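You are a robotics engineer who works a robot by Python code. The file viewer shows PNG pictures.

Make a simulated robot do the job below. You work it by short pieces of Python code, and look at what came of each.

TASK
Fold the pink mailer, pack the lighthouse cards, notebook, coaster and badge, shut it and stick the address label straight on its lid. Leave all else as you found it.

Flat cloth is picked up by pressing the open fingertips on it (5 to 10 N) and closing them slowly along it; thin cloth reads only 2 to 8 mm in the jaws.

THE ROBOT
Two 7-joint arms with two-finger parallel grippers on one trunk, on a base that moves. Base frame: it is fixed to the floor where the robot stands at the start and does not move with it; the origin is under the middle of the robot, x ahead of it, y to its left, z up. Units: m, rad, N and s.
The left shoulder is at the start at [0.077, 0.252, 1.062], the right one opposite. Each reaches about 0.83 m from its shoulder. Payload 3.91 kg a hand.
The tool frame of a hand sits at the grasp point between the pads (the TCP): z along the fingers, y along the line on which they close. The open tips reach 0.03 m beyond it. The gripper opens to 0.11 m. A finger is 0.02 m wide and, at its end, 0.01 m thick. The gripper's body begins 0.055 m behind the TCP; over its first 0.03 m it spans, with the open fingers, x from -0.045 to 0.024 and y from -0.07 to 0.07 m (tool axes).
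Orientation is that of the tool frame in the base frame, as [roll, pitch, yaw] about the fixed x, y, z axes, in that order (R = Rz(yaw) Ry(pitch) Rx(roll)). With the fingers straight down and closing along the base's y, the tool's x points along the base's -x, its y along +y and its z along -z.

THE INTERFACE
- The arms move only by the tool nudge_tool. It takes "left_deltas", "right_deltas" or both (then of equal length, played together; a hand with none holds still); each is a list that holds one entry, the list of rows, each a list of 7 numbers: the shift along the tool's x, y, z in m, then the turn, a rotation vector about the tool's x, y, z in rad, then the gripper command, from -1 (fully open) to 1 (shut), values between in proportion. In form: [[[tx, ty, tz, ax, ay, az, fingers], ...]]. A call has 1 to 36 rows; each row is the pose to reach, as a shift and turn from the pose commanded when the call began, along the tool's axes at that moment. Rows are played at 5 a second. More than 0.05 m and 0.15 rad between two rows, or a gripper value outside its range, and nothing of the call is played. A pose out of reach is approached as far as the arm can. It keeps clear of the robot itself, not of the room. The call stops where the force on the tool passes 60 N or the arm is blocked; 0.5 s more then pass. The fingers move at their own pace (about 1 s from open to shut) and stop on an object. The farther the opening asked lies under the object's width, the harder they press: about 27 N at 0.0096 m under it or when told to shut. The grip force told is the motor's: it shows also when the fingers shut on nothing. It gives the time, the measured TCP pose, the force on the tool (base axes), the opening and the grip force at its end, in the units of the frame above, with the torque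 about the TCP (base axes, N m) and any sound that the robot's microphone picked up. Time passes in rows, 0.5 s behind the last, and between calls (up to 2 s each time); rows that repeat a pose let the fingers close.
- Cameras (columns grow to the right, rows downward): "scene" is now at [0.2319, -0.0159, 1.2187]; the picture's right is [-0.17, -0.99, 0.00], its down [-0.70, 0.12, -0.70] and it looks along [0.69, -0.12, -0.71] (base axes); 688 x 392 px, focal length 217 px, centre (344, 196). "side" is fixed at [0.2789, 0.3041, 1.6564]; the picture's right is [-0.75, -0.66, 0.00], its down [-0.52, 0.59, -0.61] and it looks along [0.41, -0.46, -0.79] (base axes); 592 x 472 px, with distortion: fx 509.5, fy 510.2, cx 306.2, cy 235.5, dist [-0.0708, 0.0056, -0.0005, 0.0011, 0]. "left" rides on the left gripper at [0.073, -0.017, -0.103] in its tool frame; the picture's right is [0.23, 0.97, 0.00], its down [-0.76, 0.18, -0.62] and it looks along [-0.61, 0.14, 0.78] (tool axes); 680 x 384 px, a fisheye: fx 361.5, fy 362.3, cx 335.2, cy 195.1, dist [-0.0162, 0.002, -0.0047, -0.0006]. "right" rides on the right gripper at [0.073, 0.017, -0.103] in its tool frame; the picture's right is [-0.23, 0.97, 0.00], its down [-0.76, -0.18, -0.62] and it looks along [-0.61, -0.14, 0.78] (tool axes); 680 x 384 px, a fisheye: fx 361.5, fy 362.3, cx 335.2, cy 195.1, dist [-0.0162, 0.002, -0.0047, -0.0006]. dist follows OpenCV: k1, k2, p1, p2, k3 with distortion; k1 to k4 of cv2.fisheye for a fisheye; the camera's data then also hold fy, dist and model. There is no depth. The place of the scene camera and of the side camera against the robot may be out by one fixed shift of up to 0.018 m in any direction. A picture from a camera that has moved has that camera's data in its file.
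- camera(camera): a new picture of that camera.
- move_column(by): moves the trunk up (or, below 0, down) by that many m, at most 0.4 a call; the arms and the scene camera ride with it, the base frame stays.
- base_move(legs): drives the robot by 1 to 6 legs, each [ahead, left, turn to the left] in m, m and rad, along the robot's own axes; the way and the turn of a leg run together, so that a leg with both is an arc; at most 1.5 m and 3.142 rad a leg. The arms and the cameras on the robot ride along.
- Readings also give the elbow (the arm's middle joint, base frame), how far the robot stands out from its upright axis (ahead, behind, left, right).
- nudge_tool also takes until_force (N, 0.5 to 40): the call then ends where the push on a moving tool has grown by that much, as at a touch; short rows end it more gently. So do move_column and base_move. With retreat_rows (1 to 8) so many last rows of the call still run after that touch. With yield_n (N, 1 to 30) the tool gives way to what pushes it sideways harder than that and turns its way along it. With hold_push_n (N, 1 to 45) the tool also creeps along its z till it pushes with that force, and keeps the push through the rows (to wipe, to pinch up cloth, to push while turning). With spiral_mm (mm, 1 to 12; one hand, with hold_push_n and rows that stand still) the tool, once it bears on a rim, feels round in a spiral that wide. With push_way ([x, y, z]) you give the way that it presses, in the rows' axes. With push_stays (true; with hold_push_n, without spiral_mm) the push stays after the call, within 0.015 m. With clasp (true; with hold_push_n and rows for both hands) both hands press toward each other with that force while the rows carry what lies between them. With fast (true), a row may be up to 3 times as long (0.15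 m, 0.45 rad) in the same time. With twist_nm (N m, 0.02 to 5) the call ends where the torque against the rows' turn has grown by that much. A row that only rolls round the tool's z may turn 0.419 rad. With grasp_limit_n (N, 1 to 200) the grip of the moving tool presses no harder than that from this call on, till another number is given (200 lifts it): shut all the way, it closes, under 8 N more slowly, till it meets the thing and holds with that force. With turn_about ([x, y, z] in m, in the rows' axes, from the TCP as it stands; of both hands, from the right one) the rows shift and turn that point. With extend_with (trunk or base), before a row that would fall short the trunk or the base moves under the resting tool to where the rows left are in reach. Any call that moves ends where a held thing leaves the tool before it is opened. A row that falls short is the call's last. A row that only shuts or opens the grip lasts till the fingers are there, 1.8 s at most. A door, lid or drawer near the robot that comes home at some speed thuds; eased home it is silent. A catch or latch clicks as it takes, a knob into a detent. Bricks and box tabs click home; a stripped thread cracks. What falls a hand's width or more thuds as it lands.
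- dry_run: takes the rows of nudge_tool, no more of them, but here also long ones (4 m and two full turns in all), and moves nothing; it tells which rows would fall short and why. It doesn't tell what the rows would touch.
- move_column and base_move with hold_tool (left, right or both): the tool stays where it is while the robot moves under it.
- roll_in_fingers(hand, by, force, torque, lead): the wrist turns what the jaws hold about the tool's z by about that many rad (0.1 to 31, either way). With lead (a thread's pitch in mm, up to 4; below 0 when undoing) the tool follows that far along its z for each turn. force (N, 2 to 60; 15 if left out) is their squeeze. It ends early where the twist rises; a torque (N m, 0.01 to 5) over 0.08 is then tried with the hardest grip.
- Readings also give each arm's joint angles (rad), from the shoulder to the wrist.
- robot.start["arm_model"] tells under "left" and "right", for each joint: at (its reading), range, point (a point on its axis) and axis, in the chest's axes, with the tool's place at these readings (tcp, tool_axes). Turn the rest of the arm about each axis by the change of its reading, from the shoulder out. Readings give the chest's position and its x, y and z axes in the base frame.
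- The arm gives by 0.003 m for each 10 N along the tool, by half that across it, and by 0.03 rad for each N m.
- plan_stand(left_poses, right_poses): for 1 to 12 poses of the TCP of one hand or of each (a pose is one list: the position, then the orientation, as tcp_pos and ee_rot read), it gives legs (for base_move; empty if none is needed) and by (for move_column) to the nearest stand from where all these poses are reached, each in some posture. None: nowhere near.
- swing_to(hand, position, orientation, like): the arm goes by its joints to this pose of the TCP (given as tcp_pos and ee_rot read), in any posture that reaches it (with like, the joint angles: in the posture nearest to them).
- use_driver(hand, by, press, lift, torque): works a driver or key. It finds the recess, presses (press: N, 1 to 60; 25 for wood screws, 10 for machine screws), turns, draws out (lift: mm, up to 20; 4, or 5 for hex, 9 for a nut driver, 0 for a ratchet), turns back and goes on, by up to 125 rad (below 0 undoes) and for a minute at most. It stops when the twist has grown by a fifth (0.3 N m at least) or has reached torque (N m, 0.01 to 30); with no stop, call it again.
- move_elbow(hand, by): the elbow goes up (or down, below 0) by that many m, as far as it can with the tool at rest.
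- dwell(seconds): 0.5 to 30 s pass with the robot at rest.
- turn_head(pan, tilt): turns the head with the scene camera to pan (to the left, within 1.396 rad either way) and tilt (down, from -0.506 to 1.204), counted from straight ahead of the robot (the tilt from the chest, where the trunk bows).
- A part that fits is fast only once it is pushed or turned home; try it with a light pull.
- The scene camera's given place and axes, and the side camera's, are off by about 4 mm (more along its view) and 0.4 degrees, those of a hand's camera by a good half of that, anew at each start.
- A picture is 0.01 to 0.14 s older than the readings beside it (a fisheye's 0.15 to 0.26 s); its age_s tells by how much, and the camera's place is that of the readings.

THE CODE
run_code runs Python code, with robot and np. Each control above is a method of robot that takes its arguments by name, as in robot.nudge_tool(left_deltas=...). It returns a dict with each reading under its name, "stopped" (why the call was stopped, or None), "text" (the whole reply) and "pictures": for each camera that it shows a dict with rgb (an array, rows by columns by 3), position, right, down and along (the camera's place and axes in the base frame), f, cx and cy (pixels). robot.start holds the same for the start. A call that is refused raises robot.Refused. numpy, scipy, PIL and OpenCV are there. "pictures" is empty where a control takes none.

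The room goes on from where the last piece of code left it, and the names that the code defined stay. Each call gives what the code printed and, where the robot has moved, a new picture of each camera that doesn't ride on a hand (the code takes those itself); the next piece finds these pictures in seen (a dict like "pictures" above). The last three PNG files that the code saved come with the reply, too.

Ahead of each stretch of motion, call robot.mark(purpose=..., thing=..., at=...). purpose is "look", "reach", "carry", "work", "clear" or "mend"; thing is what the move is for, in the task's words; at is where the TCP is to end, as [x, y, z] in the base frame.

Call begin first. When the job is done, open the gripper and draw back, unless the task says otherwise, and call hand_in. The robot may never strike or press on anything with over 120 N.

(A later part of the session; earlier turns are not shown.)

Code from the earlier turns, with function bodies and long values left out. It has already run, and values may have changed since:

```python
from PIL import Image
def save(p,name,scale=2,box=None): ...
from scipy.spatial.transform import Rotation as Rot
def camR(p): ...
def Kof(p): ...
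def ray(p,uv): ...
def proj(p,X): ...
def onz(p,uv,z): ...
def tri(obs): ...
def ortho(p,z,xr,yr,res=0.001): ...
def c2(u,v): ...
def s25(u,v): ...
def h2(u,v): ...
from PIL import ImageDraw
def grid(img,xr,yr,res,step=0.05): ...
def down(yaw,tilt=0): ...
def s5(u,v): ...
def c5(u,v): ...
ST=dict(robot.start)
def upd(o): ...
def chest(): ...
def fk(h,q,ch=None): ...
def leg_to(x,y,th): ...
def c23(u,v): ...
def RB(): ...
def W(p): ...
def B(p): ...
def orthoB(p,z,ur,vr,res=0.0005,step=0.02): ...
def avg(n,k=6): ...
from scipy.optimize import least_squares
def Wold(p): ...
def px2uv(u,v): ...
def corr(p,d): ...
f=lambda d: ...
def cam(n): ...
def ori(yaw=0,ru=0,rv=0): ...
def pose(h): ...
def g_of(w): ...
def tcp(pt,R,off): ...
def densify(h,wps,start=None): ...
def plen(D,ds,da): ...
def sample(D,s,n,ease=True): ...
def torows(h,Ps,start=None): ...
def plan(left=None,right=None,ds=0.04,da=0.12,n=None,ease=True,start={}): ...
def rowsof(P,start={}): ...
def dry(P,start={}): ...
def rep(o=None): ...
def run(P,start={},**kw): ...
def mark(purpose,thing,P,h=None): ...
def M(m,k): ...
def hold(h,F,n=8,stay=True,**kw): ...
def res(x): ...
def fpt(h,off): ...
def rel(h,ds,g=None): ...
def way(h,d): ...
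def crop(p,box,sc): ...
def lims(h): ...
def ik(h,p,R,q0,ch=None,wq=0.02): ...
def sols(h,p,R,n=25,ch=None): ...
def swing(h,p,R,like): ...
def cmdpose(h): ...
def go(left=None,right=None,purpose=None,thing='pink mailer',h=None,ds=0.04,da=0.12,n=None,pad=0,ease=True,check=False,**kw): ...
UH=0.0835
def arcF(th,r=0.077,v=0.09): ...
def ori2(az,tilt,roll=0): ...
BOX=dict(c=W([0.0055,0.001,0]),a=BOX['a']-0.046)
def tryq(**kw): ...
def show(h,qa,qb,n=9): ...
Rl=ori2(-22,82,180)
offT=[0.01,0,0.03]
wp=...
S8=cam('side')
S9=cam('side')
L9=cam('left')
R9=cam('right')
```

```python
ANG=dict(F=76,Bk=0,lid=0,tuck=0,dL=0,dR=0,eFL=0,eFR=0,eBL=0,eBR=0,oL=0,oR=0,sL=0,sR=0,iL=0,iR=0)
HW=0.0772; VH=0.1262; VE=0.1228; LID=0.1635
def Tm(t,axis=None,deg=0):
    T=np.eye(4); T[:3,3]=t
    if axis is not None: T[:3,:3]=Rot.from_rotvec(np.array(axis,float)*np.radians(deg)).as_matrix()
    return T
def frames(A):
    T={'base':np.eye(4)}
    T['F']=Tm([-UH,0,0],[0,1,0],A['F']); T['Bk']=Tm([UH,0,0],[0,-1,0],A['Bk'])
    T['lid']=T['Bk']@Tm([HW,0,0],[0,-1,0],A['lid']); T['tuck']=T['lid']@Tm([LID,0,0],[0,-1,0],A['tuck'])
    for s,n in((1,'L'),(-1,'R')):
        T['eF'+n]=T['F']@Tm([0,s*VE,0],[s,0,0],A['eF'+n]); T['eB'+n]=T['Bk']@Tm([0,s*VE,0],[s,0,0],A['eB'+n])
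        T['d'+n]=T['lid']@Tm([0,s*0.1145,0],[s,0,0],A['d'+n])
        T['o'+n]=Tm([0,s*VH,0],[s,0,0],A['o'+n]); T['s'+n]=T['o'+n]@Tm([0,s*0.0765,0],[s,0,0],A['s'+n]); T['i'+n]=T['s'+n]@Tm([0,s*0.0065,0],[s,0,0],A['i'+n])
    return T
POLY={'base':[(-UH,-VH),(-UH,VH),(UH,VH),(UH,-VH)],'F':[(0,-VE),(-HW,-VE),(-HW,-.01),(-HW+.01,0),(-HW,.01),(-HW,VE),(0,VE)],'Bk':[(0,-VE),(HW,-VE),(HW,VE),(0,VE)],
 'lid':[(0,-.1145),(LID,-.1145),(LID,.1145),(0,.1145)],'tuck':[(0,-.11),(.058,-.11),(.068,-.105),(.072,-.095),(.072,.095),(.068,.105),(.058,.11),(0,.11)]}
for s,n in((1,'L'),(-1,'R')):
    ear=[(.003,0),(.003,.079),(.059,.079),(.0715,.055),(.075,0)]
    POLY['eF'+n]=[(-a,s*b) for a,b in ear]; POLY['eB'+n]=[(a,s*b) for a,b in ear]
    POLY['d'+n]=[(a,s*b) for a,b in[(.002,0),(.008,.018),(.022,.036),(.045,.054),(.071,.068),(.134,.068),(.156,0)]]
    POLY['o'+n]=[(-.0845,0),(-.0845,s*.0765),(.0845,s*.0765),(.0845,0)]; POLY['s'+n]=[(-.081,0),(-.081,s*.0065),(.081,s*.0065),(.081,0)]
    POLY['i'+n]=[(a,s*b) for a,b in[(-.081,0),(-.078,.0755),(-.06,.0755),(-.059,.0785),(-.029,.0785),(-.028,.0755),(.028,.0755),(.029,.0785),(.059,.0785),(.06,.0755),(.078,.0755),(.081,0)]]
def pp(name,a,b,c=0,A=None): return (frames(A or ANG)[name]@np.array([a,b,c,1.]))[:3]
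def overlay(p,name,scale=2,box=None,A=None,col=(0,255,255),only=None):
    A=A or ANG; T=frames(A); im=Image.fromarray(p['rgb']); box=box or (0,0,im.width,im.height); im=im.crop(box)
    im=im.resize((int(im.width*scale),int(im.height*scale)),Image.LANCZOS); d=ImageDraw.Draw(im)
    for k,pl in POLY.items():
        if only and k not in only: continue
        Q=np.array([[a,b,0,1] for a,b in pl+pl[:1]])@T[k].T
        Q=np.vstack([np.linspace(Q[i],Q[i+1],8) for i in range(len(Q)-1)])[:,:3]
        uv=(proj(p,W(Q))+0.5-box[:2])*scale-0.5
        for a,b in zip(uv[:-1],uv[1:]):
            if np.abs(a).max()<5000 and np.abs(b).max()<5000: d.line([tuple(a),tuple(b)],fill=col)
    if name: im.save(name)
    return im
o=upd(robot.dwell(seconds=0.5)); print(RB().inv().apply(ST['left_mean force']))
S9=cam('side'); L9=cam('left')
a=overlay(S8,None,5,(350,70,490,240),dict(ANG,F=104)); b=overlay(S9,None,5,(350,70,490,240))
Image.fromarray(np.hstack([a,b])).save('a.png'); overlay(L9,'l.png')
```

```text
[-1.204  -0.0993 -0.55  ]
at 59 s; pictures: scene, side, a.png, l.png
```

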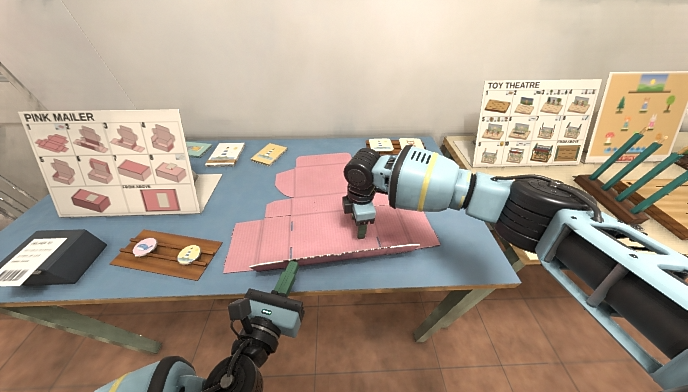

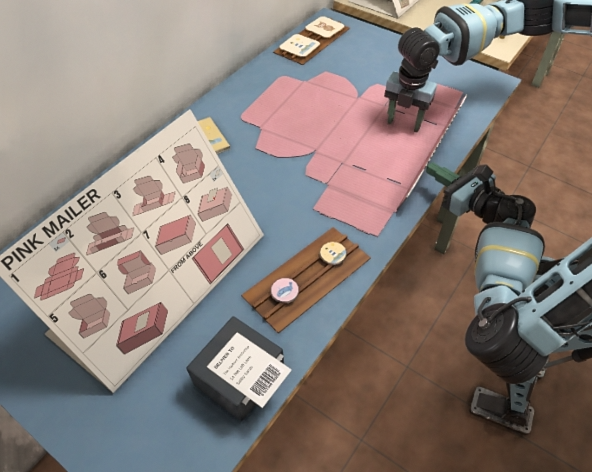

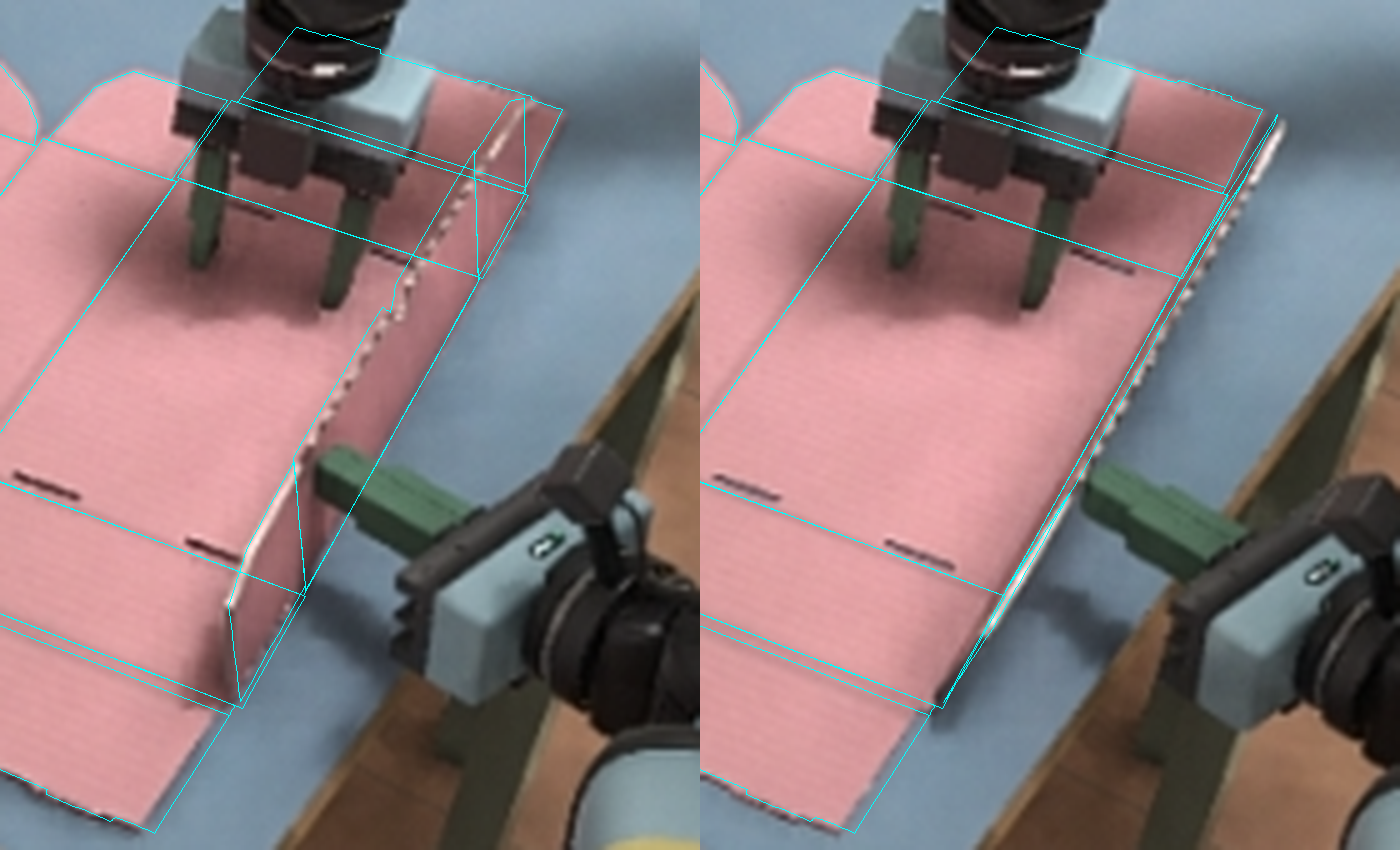

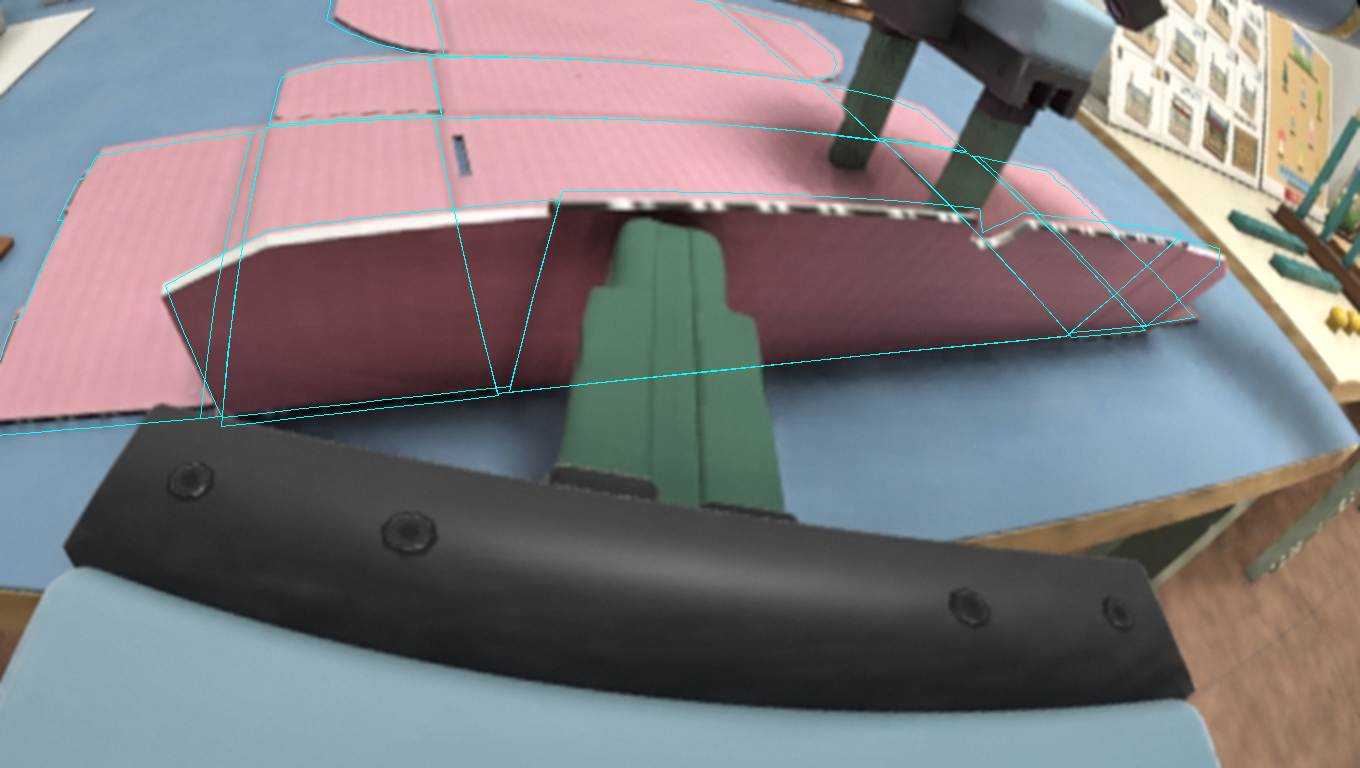

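```python
def rotbox(du,dv,da,about=(0,0)):
    global BOX
    c=np.array([*about,0.]); newc=c+Rot.from_euler('z',da).apply(-c)+[du,dv,0]
    BOX=dict(c=W(newc),a=BOX['a']+da)
rotbox(0,0,-0.014,(0.0,-0.1))
offU=[0.01,0,0.03]; offD=[-0.01,0,0.03]
def wallpt(th,r,v,out=0.0045):
    t=np.radians(th); return W([-UH-r*np.cos(t)-out*np.sin(t),v,r*np.sin(t)-out*np.cos(t)])
Rl=pose('left')[1]
wp=[(tcp(wallpt(a,0.0715,0.098),Rl,offU),Rl) for a in(80,90,98)]+[(tcp(wallpt(a,0.053,0.098,0.002),Rl,offD),Rl) for a in(108,118,130)]
o=go(left=wp,ds=0.013,pad=2,purpose='work')
print(fpt('left',offD),RB().inv().apply(ST['left_mean force']))
S8=cam('side')
overlay(S8,'a.png',6,(350,70,490,240),dict(ANG,F=126))
```

```text
> left joints allow a turn about the tool's z of: [2.269, -5.061]
l tcp [-0.0774  0.11    0.0549] tip [-0.0497  0.099   0.0511] F [-4.2  0.6 -0.1] T [-0.01  0.04  0.04] w 0.0 q [ 1.06  0.67 -1.48  2.01 -0.8  -0.96 -1.5 ]
r tcp [ 0.0125 -0.0745  0.0295] tip [ 0.0126 -0.0743 -0.0005] F [ 0.2 -0.9 31.1] T [-0.12  0.49 -0.4 ] w 0.0596 q [ 1.65  0.37 -1.46  1.3   1.27 -1.46 -0.66]
[-0.0509  0.0994  0.0411] [-4.4867  0.7341  0.82  ]
at 60 s; pictures: scene, side, a.png
```

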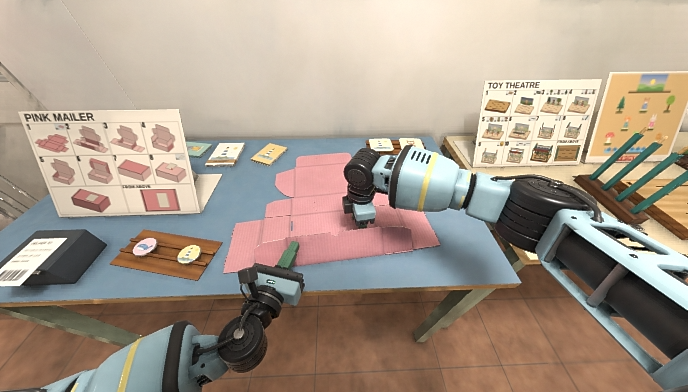

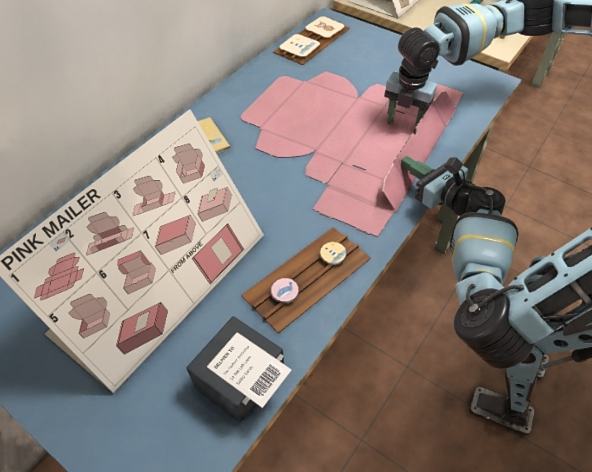

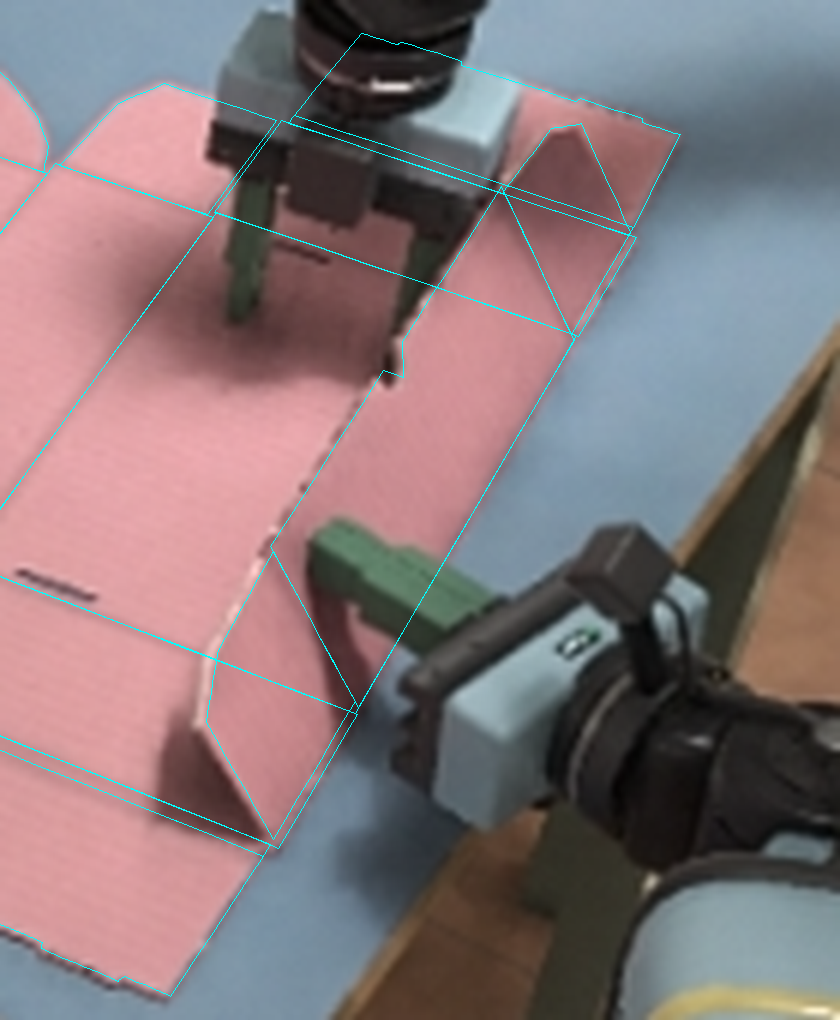

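```python
Rl2=ori2(-22,70,180)
o=go(left=[(tcp(W([-0.085,0.10,0.045]),Rl,offD),Rl),(tcp(W([-0.112,0.11,0.045]),Rl,offD),Rl),(tcp(W([-0.115,0.178,0.04]),Rl2,[0,0,0.03]),Rl2)],ds=0.025,pad=1,purpose='clear')
S9=cam('side'); L9=cam('left'); C9=cam('scene')
ANG['F']=88
overlay(S9,'a.png',6,(350,70,490,240)); overlay(L9,'l.png')
```

```text
> left joints allow a turn about the tool's z of: [1.92, -5.76]
l tcp [-0.1417  0.1869  0.0501] tip [-0.1154  0.1764  0.04  ] F [-0.8 -0.5 -0.6] T [-0.02 -0.04 -0.04] w 0.0 q [ 1.03  0.97 -1.51  2.3  -0.6  -0.96 -1.59]
r tcp [ 0.0125 -0.0745  0.0295] tip [ 0.0126 -0.0743 -0.0005] F [ 0.2 -1.8 31.6] T [-0.17  0.51 -0.35] w 0.0596 q [ 1.65  0.37 -1.46  1.3   1.27 -1.46 -0.66]
at 62 s; pictures: scene, side, a.png, l.png
```

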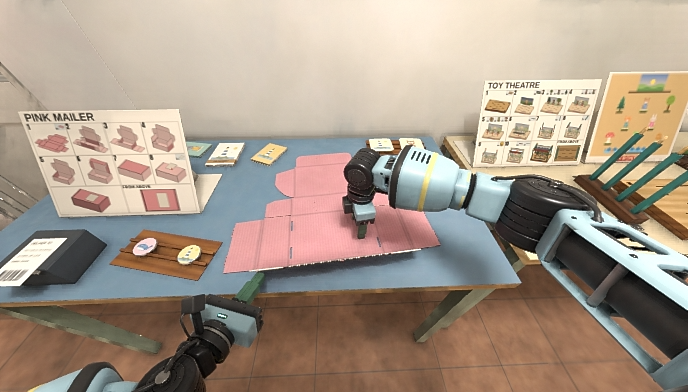

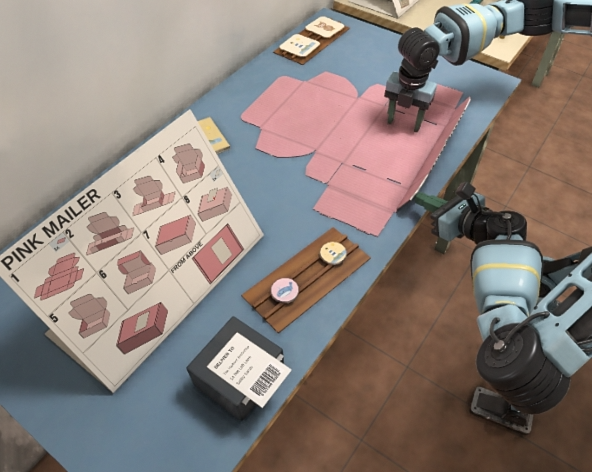

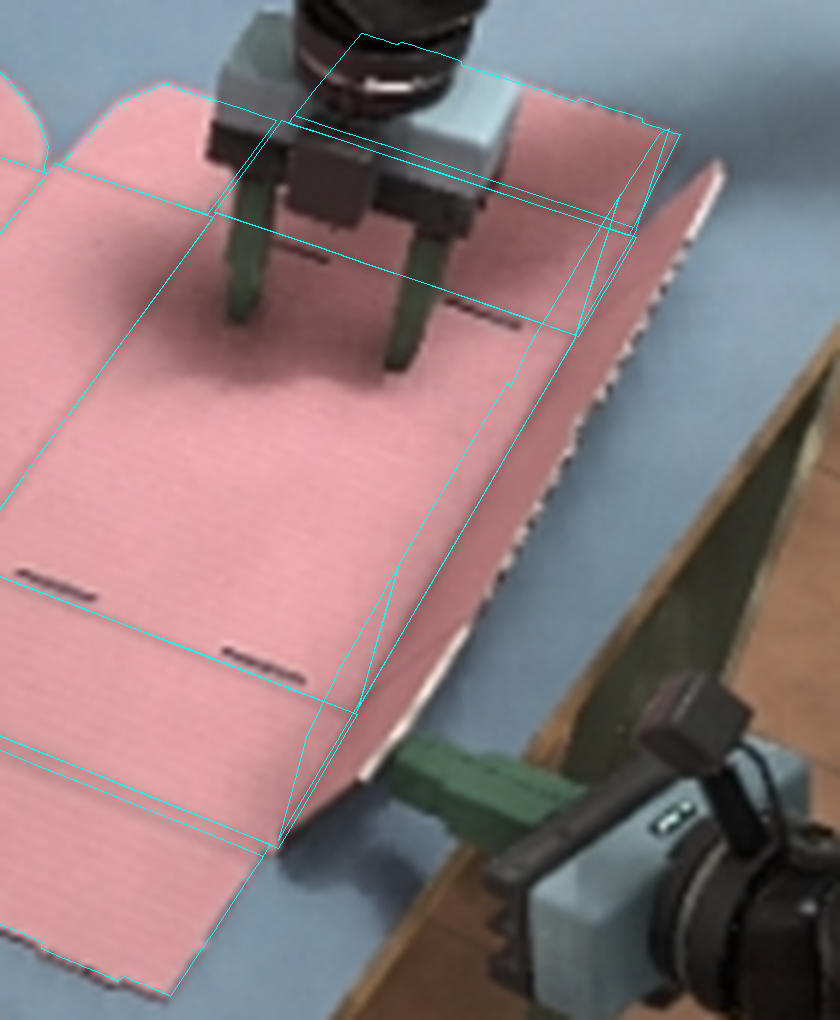

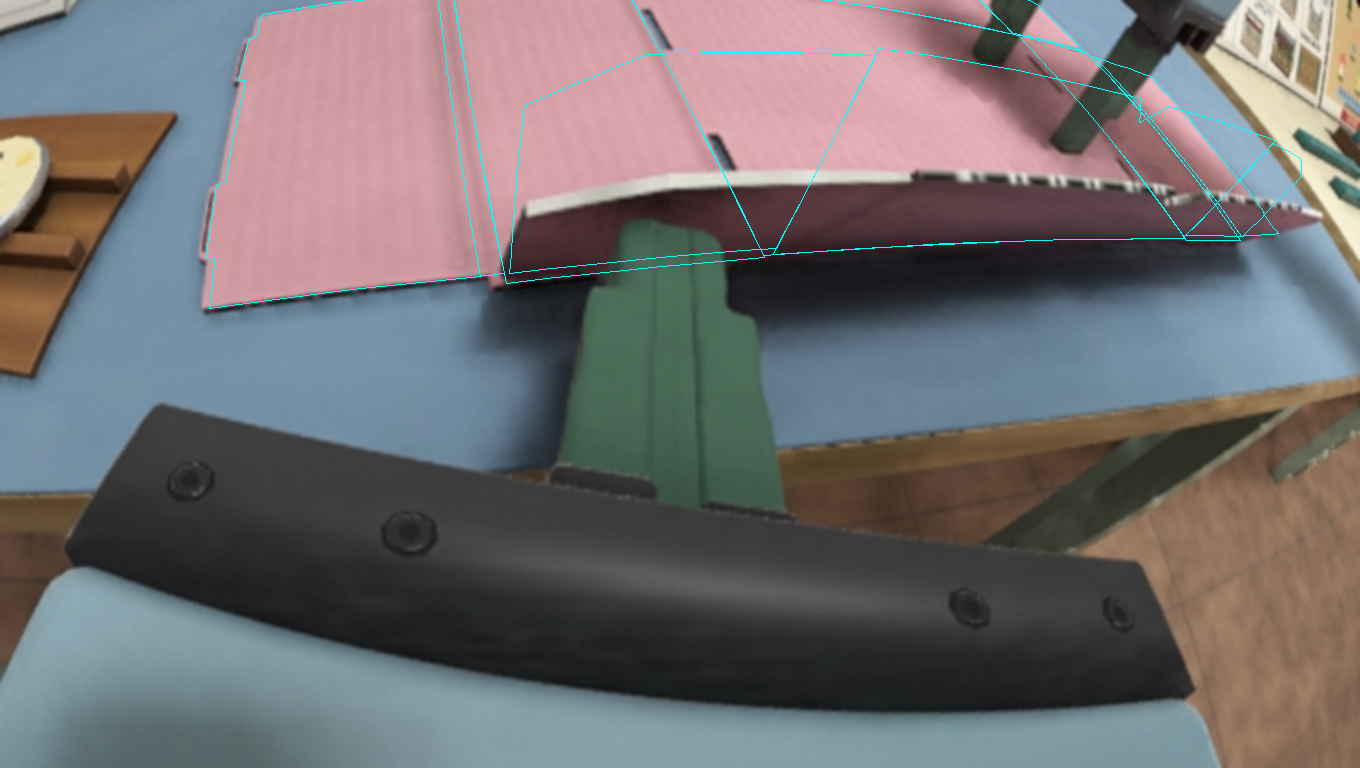

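```python
o=upd(robot.dwell(seconds=1.0)); print(RB().inv().apply(ST['left_mean force']))
S9=cam('side'); L9=cam('left')
def fitang(keys,obs,A=None):
    A=dict(A or ANG)
    def f(x):
        A.update(zip(keys,x)); return np.concatenate([proj(p,W(pp(*k,A=A)))[0]-np.array(uv) for p,k,uv in obs])
    s=least_squares(f,[A[k] for k in keys]); print(dict(zip(keys,s.x.round(1))),s.fun.round(1)); return dict(zip(keys,s.x))
ANG['F']=62
overlay(S9,'a.png',6,(350,70,490,240)); overlay(L9,'l.png')
```

```text
[-0.0519 -0.0501 -0.22  ]
at 63 s; pictures: scene, side, a.png, l.png
```

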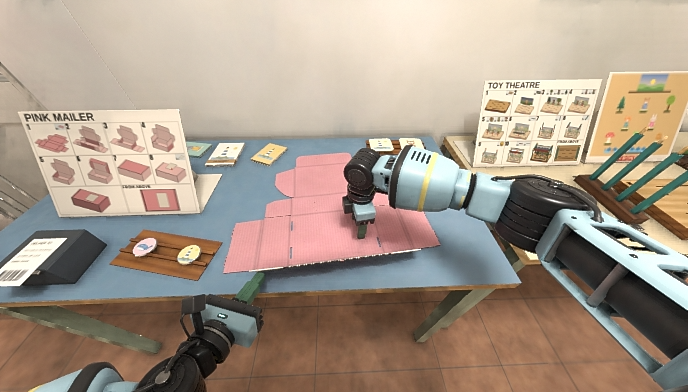

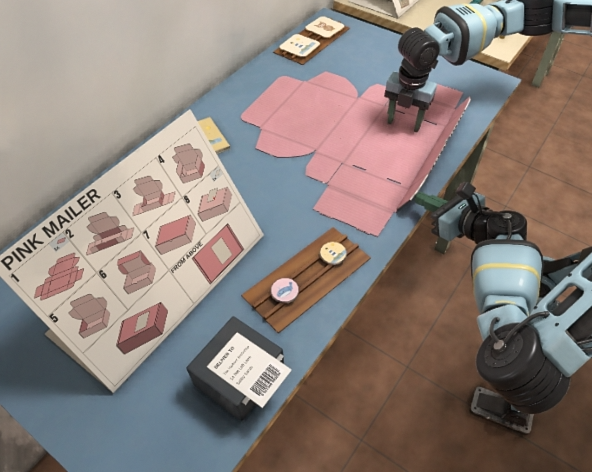

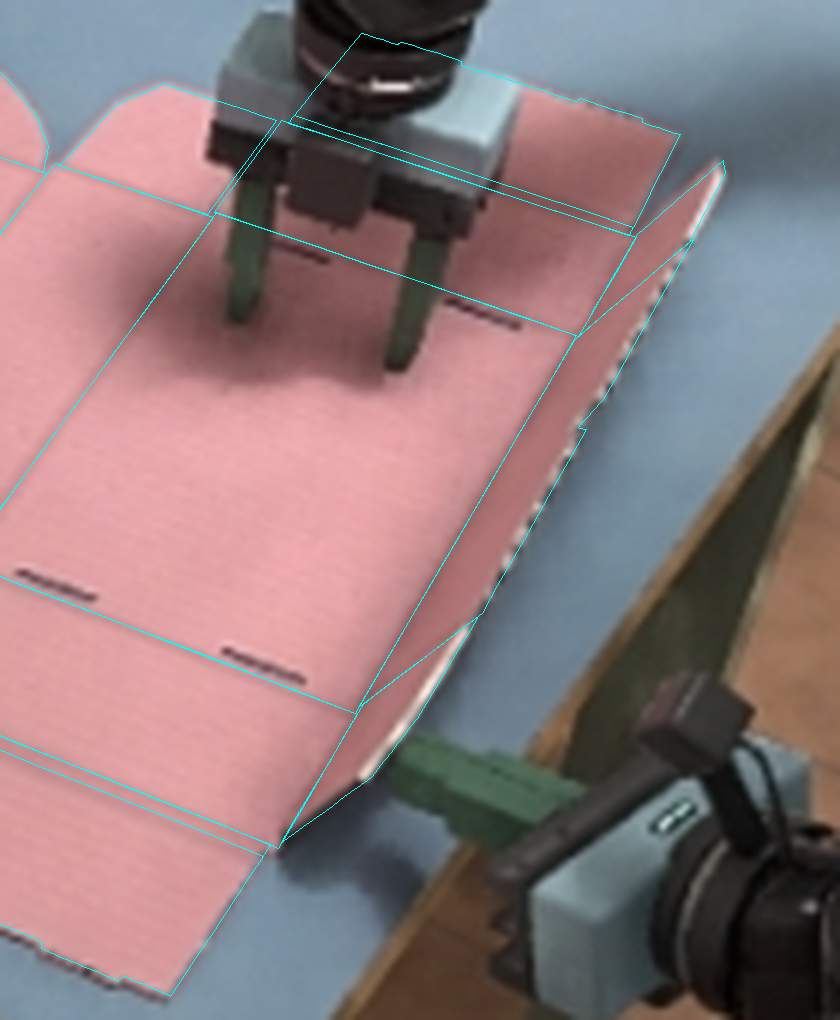

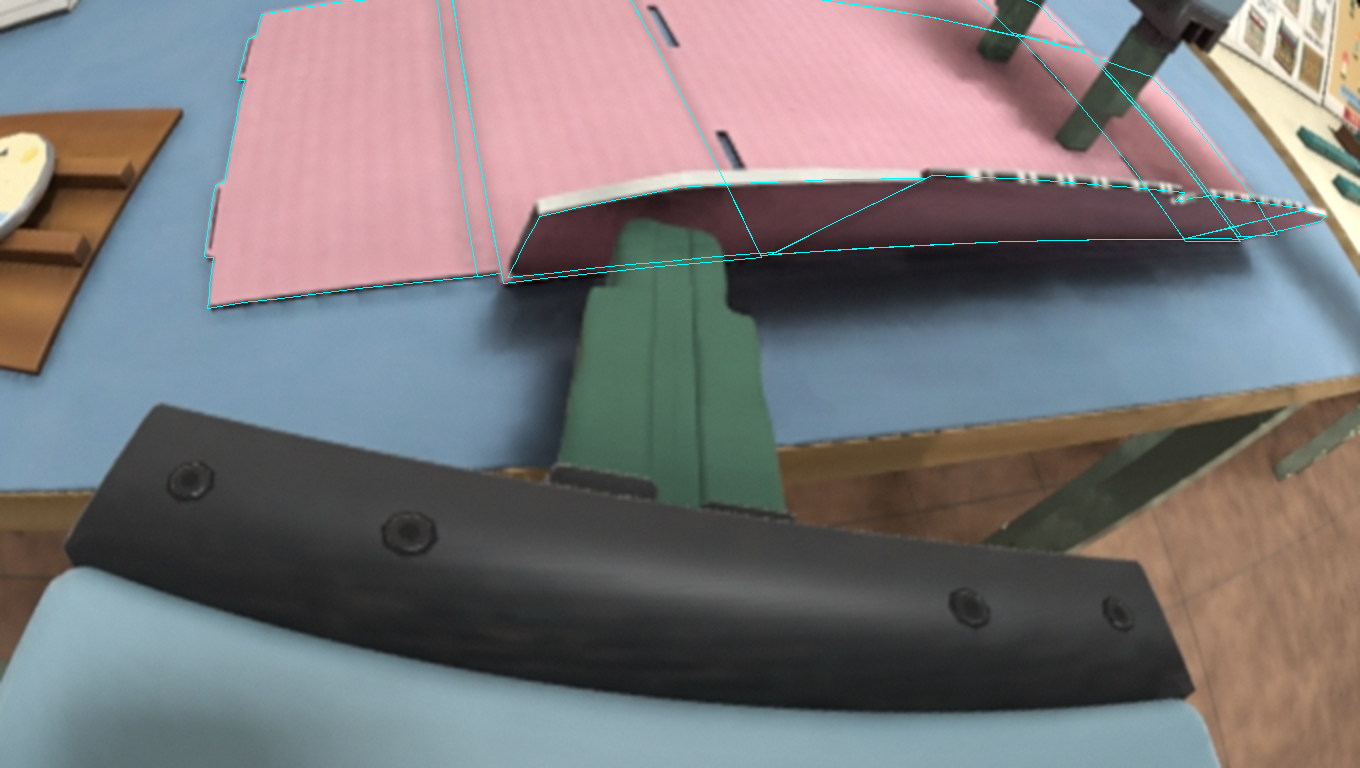

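```python
def touch(name,a,b,R,A,extra=0.0,side=-1,hy=0.009,yc=0.0):
    "TCP for which the fingertip (centre over panel point a,b) touches the panel's outer (side -1) or inner (+1) face"
    T=frames(A)[name]; n=RB().apply(T[:3,2])*side; Pw=W((T@np.array([a,b,-0.001,1]))[:3])+n*0.001
    nt=R.inv().apply(n); hh=abs(nt[0])*0.009+abs(nt[1])*hy
    return tcp(Pw+n*(hh-extra),R,[0,yc,0.03])
pr,Rr0=pose('right')
Rq=ori2(-22,70,180)
o=go(right=[(pr+[0,0,0.012],Rr0),(W([0.04,-0.02,0.043]),ori(90),g_of(0.05)),(W([0.04,-0.02,0.034]),ori(90))],
     left=[(W([-0.15,0.15,0.053]),Rq),(touch('F',-0.056,0.085,Rq,dict(ANG,F=62),-0.004),Rq)],ds=0.02,purpose='reach',h='right')
robot.mark(purpose='work',thing='pink mailer',at=list(map(float,W([0.04,-0.02,0.03]))))
o=hold('right',28,5)
wp=[]
for a in range(62,171,9):
    Rq=ori2(-22,np.interp(a,[62,110,170],[70,70,42]),180); wp.append((touch('F',-0.056,0.085,Rq,dict(ANG,F=a),0.002*(a>80)),Rq))
print(tryq(left=wp,ds=0.015))
```

```text
> left joints allow a turn about the tool's z of: [2.094, -4.014]
  > right joints allow a turn about the tool's z of: [3.84, -2.269]
l tcp [-0.1505  0.0966  0.0516] tip [-0.1244  0.0859  0.0413] F [0.3 0.8 0.3] T [0.03 0.01 0.  ] w 0.0 q [ 1.04  0.68 -1.55  2.25 -0.55 -1.18 -1.73]
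r tcp [ 0.0389 -0.0204  0.0284] tip [ 0.0389 -0.0205 -0.0016] F [-2.3 -0.7  4.4] T [-0.03  0.09  0.01] w 0.0511 q [ 1.66  0.16 -1.45  1.04  1.26 -1.47 -0.69]
  > right joints allow a turn about the tool's z of: [3.84, -2.269]
l tcp [-0.1509  0.0966  0.0514] tip [-0.1249  0.0858  0.0411] F [-0.8 -0.3  0.4] T [-0.04 -0.01 -0.02] w 0.0 q [ 1.04  0.68 -1.55  2.25 -0.55 -1.17 -1.73]
r tcp [ 0.0389 -0.0204  0.0282] tip [ 0.0389 -0.0205 -0.0018] F [-5.5 -5.2 28. ] T [-0.13  0.24 -0.07] w 0.0511 q [ 1.66  0.16 -1.45  1.02  1.26 -1.47 -0.7 ]
9 rows: every row is in reach
at 66 s; pictures: scene, side
```

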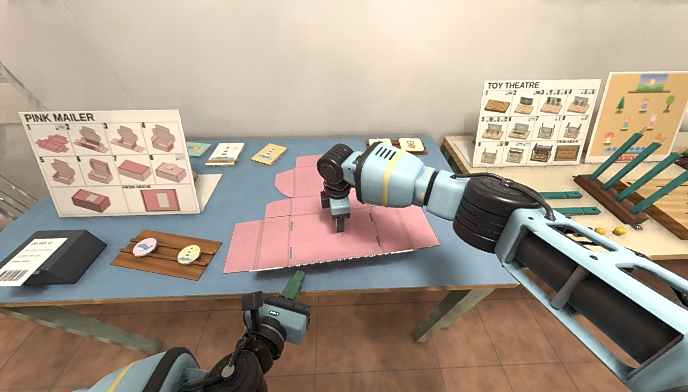

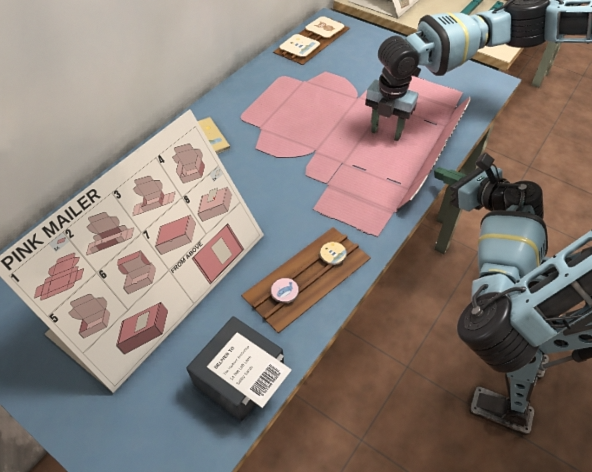

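```python
def cmdpose(h):
    p,R=pose(h); F=np.array(ST[h+'_contact_force'])
    if np.linalg.norm(F)<3: return p,R
    return p-F*[0.0005,0.0005,0.00045],R
o=go(left=wp,ds=0.012,pad=6,purpose='work')
print(RB().inv().apply(ST['left_mean force']))
S8=cam('side'); L8=cam('left')
overlay(S8,'a.png',6,(350,70,490,240),dict(ANG,F=168)); overlay(L8,'l.png',2,None,dict(ANG,F=168))
```

```text
> left joints allow a turn about the tool's z of: [2.094, -3.665]
l tcp [-0.0494  0.091   0.0482] tip [-0.0306  0.0835  0.0261] F [-7.8  2.3 14.3] T [0.14 0.08 0.09] w 0.0 q [ 1.42  0.55 -1.48  1.96  0.39 -1.19 -2.02]
r tcp [ 0.0397 -0.02    0.0298] tip [ 0.0398 -0.0201 -0.0002] F [ 0.9 -3.8 27.4] T [-0.09  0.38 -0.06] w 0.0507 q [ 1.66  0.15 -1.44  1.02  1.26 -1.47 -0.7 ]
[-12.5322   4.4358  21.55  ]
at 70 s; pictures: scene, side, a.png, l.png
```

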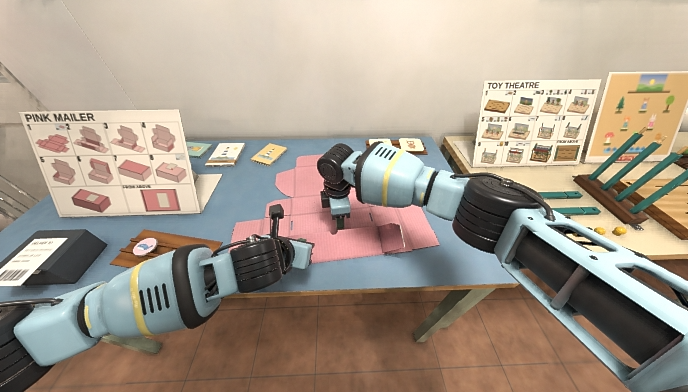

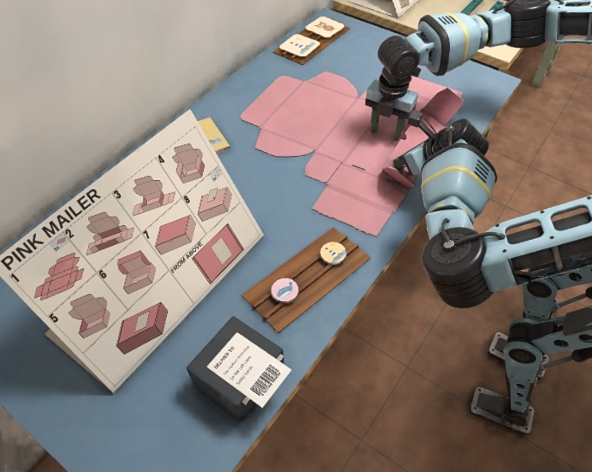

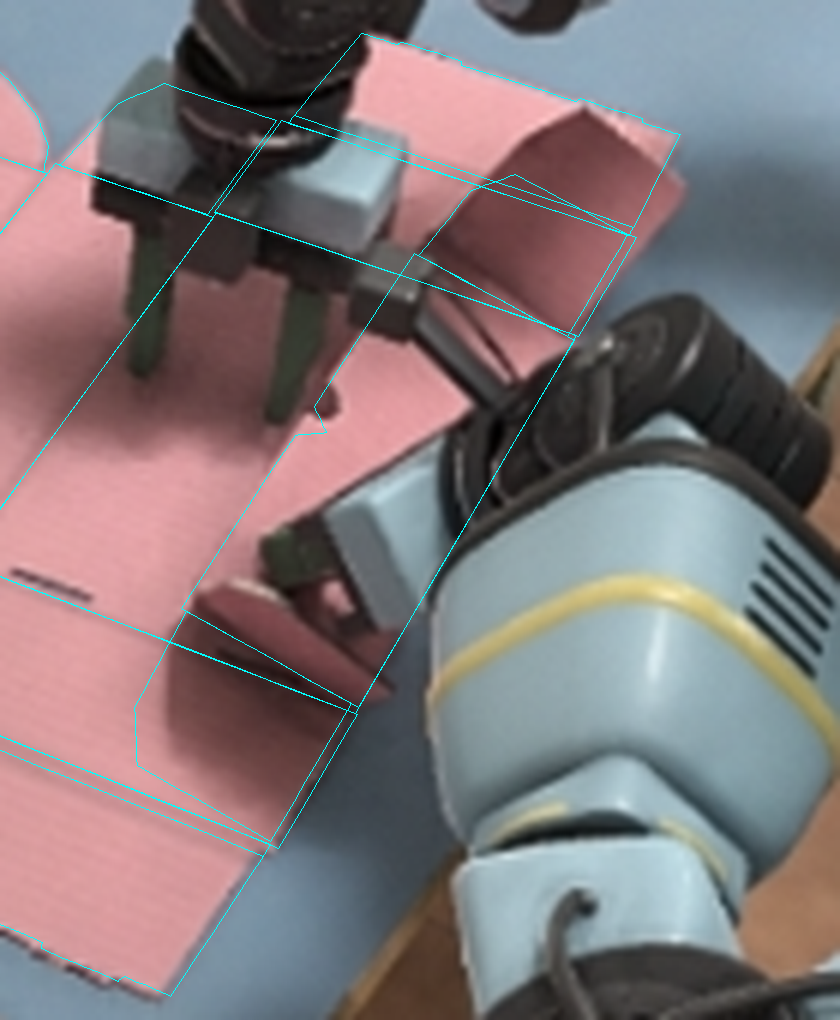

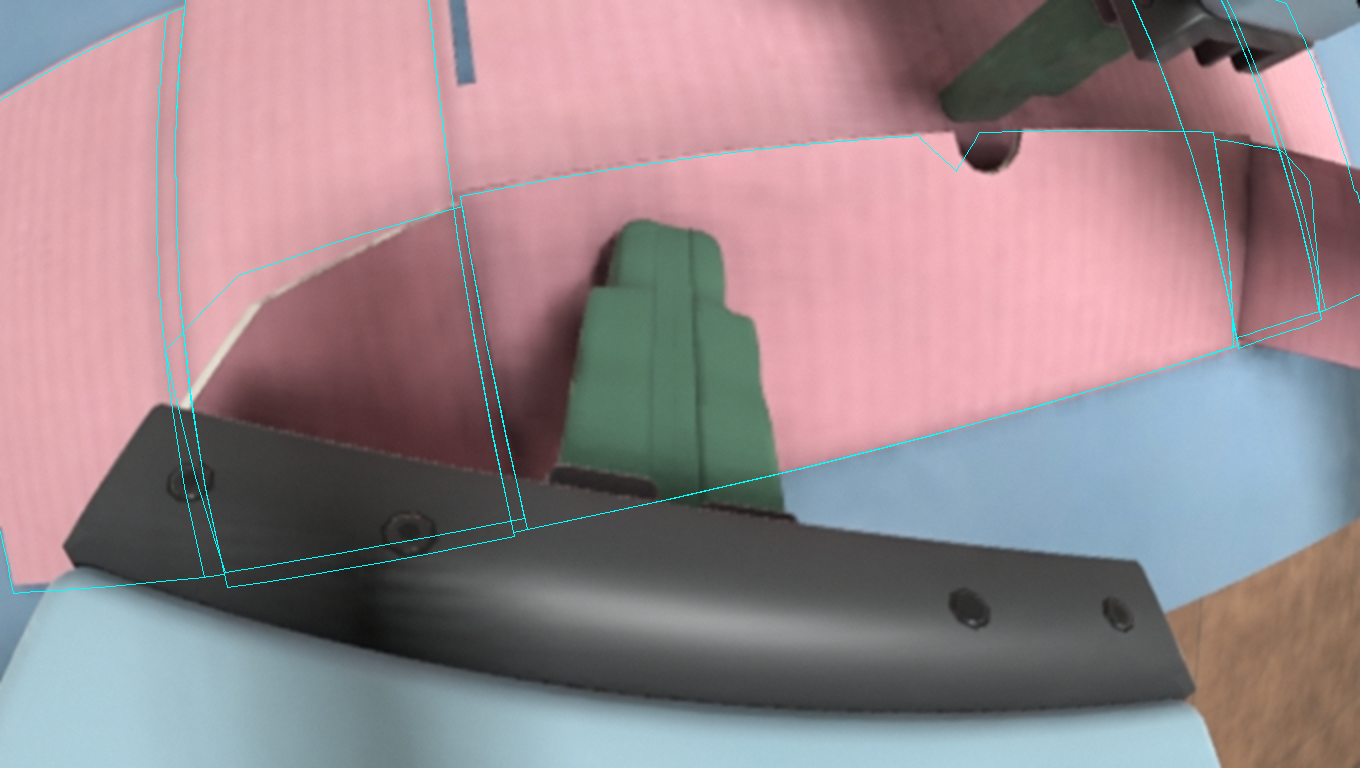

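```python
wb=[]
for a in list(range(155,70,-12))+[66]:
    Rq=ori2(-22,np.interp(a,[62,110,170],[60,60,42]),180); wb.append((touch('F',-0.056,0.085,Rq,dict(ANG,F=a),0),Rq))
o=go(left=wb,ds=0.018,pad=2,purpose='clear')
S9=cam('side'); L9=cam('left'); R9=cam('right')
ANG['F']=78
overlay(S9,'a.png',6,(350,70,490,240)); overlay(L9,'l.png')
```

```text
> left joints allow a turn about the tool's z of: [2.269, -3.665]
l tcp [-0.1422  0.0979  0.0569] tip [-0.1183  0.0882  0.0417] F [-0.5  0.5  0.7] T [ 0.01  0.02 -0.01] w 0.0 q [ 1.17  0.67 -1.54  2.29 -0.21 -1.26 -1.82]
r tcp [ 0.0397 -0.0199  0.0298] tip [ 0.0398 -0.02   -0.0002] F [-3.3 -5.7 28.6] T [-0.07  0.27 -0.07] w 0.0507 q [ 1.66  0.16 -1.44  1.02  1.25 -1.47 -0.7 ]
at 72 s; pictures: scene, side, a.png, l.png
```

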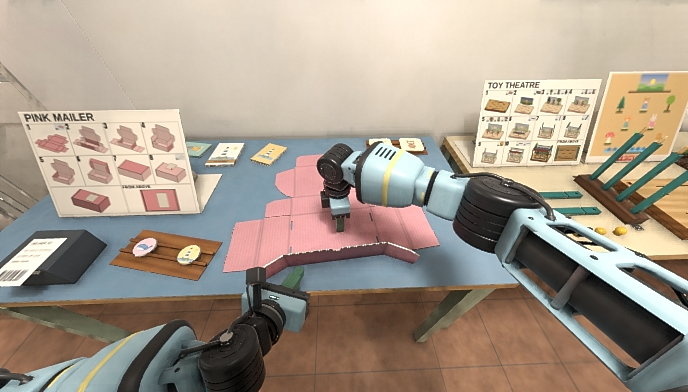

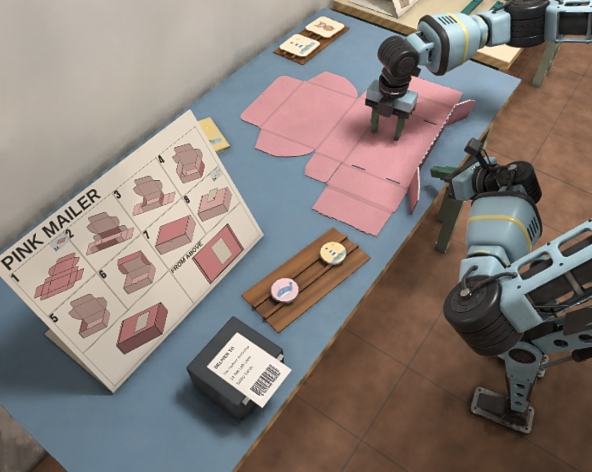

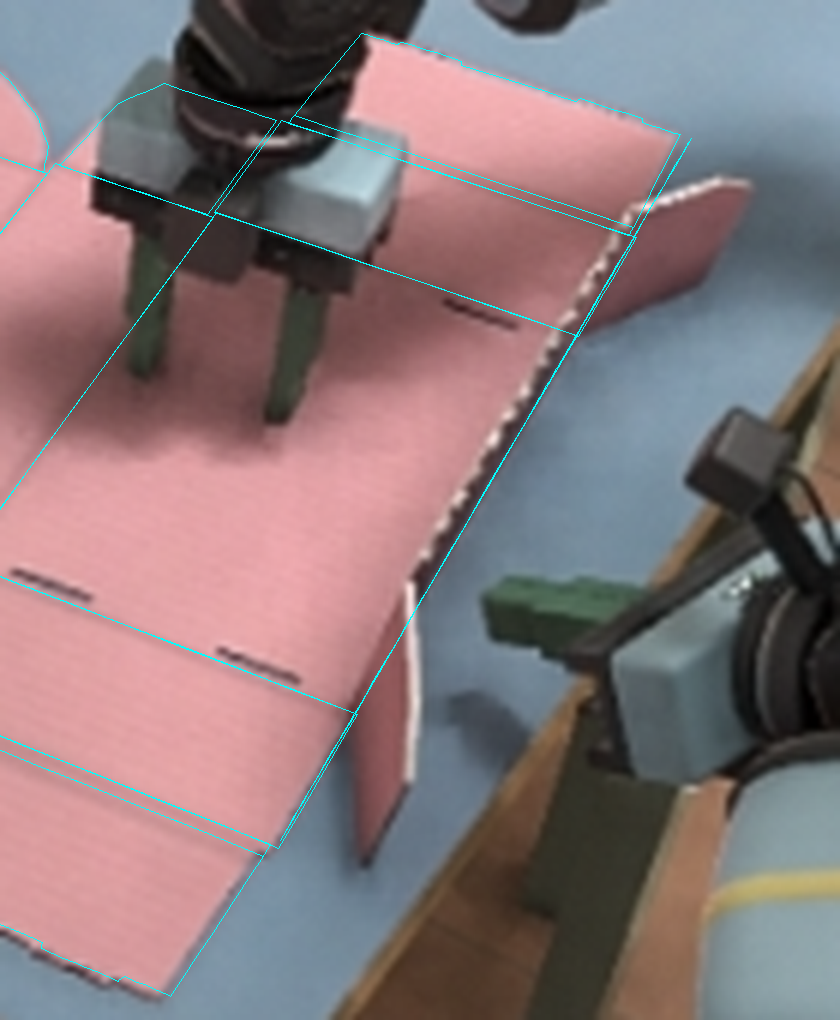

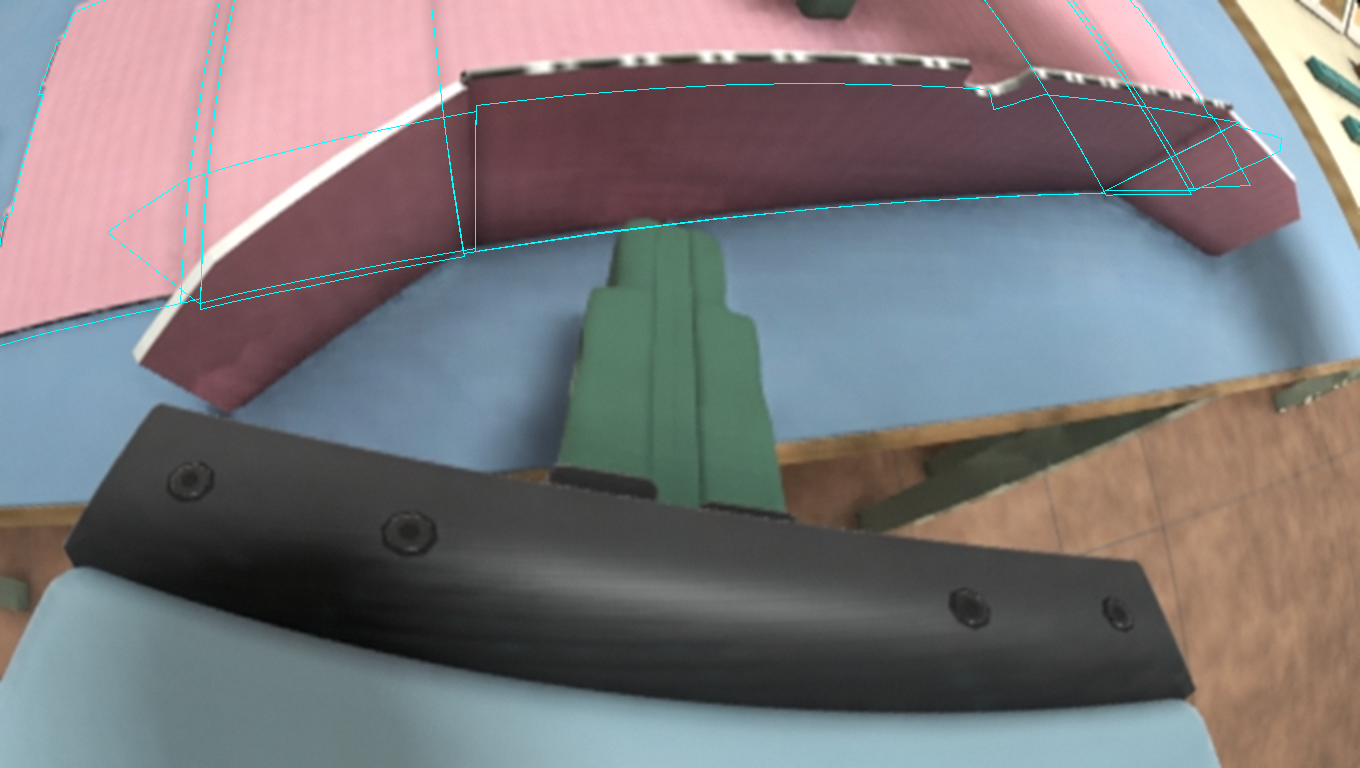

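```python
def slerp(Ra,Rb,t): return Ra*Rot.from_rotvec((Ra.inv()*Rb).as_rotvec()*t)
TIP=[0,0,0.03]
Ra=ori2(-22,28,180); Rb=ori(-90,ru=-6)
def earpt(psi,su,sv,r=0.055,z=0.016):
    t=np.radians(psi); return W([su*(UH-r*np.sin(t)),sv*(VE+r*np.cos(t)),z])
wp=[(tcp(W([-0.13,0.125,0.03]),ori2(-22,45,180),TIP),ori2(-22,45,180))]
for psi in np.linspace(-60,160,23):
    R=slerp(Ra,Rb,min(1,(psi+60)/200)); wp.append((tcp(earpt(psi,-1,1),R,TIP),R))
t=tryq(left=wp,ds=0.018); print(t)
if 'every row' in t:
    o=go(left=wp,ds=0.018,pad=4,purpose='work'); print(RB().inv().apply(ST['left_mean force']))
    S8=cam('side'); L8=cam('left')
    overlay(S8,'a.png',6,(350,70,490,240),dict(ANG,F=75,eFL=165,eFR=-35)); overlay(L8,'l.png',2,None,dict(ANG,F=75,eFL=165,eFR=-35))
```

```text
23 rows: every row is in reach
  > left joints allow a turn about the tool's z of: [2.618, -3.84]
l tcp [-0.0632  0.0739  0.0459] tip [-0.0633  0.0708  0.0161] F [ 4.5  1.9 -0.8] T [ 0.03 -0.03  0.  ] w 0.0 q [ 1.3   0.23 -1.02  1.57  0.93 -1.77 -0.54]
r tcp [ 0.0397 -0.0199  0.0298] tip [ 0.0398 -0.02   -0.0002] F [-2.9 -5.6 28.2] T [-0.05  0.3  -0.04] w 0.0507 q [ 1.66  0.16 -1.44  1.02  1.25 -1.47 -0.7 ]
[ 3.0378  1.8648 -0.54  ]
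at 78 s; pictures: scene, side, a.png, l.png
```

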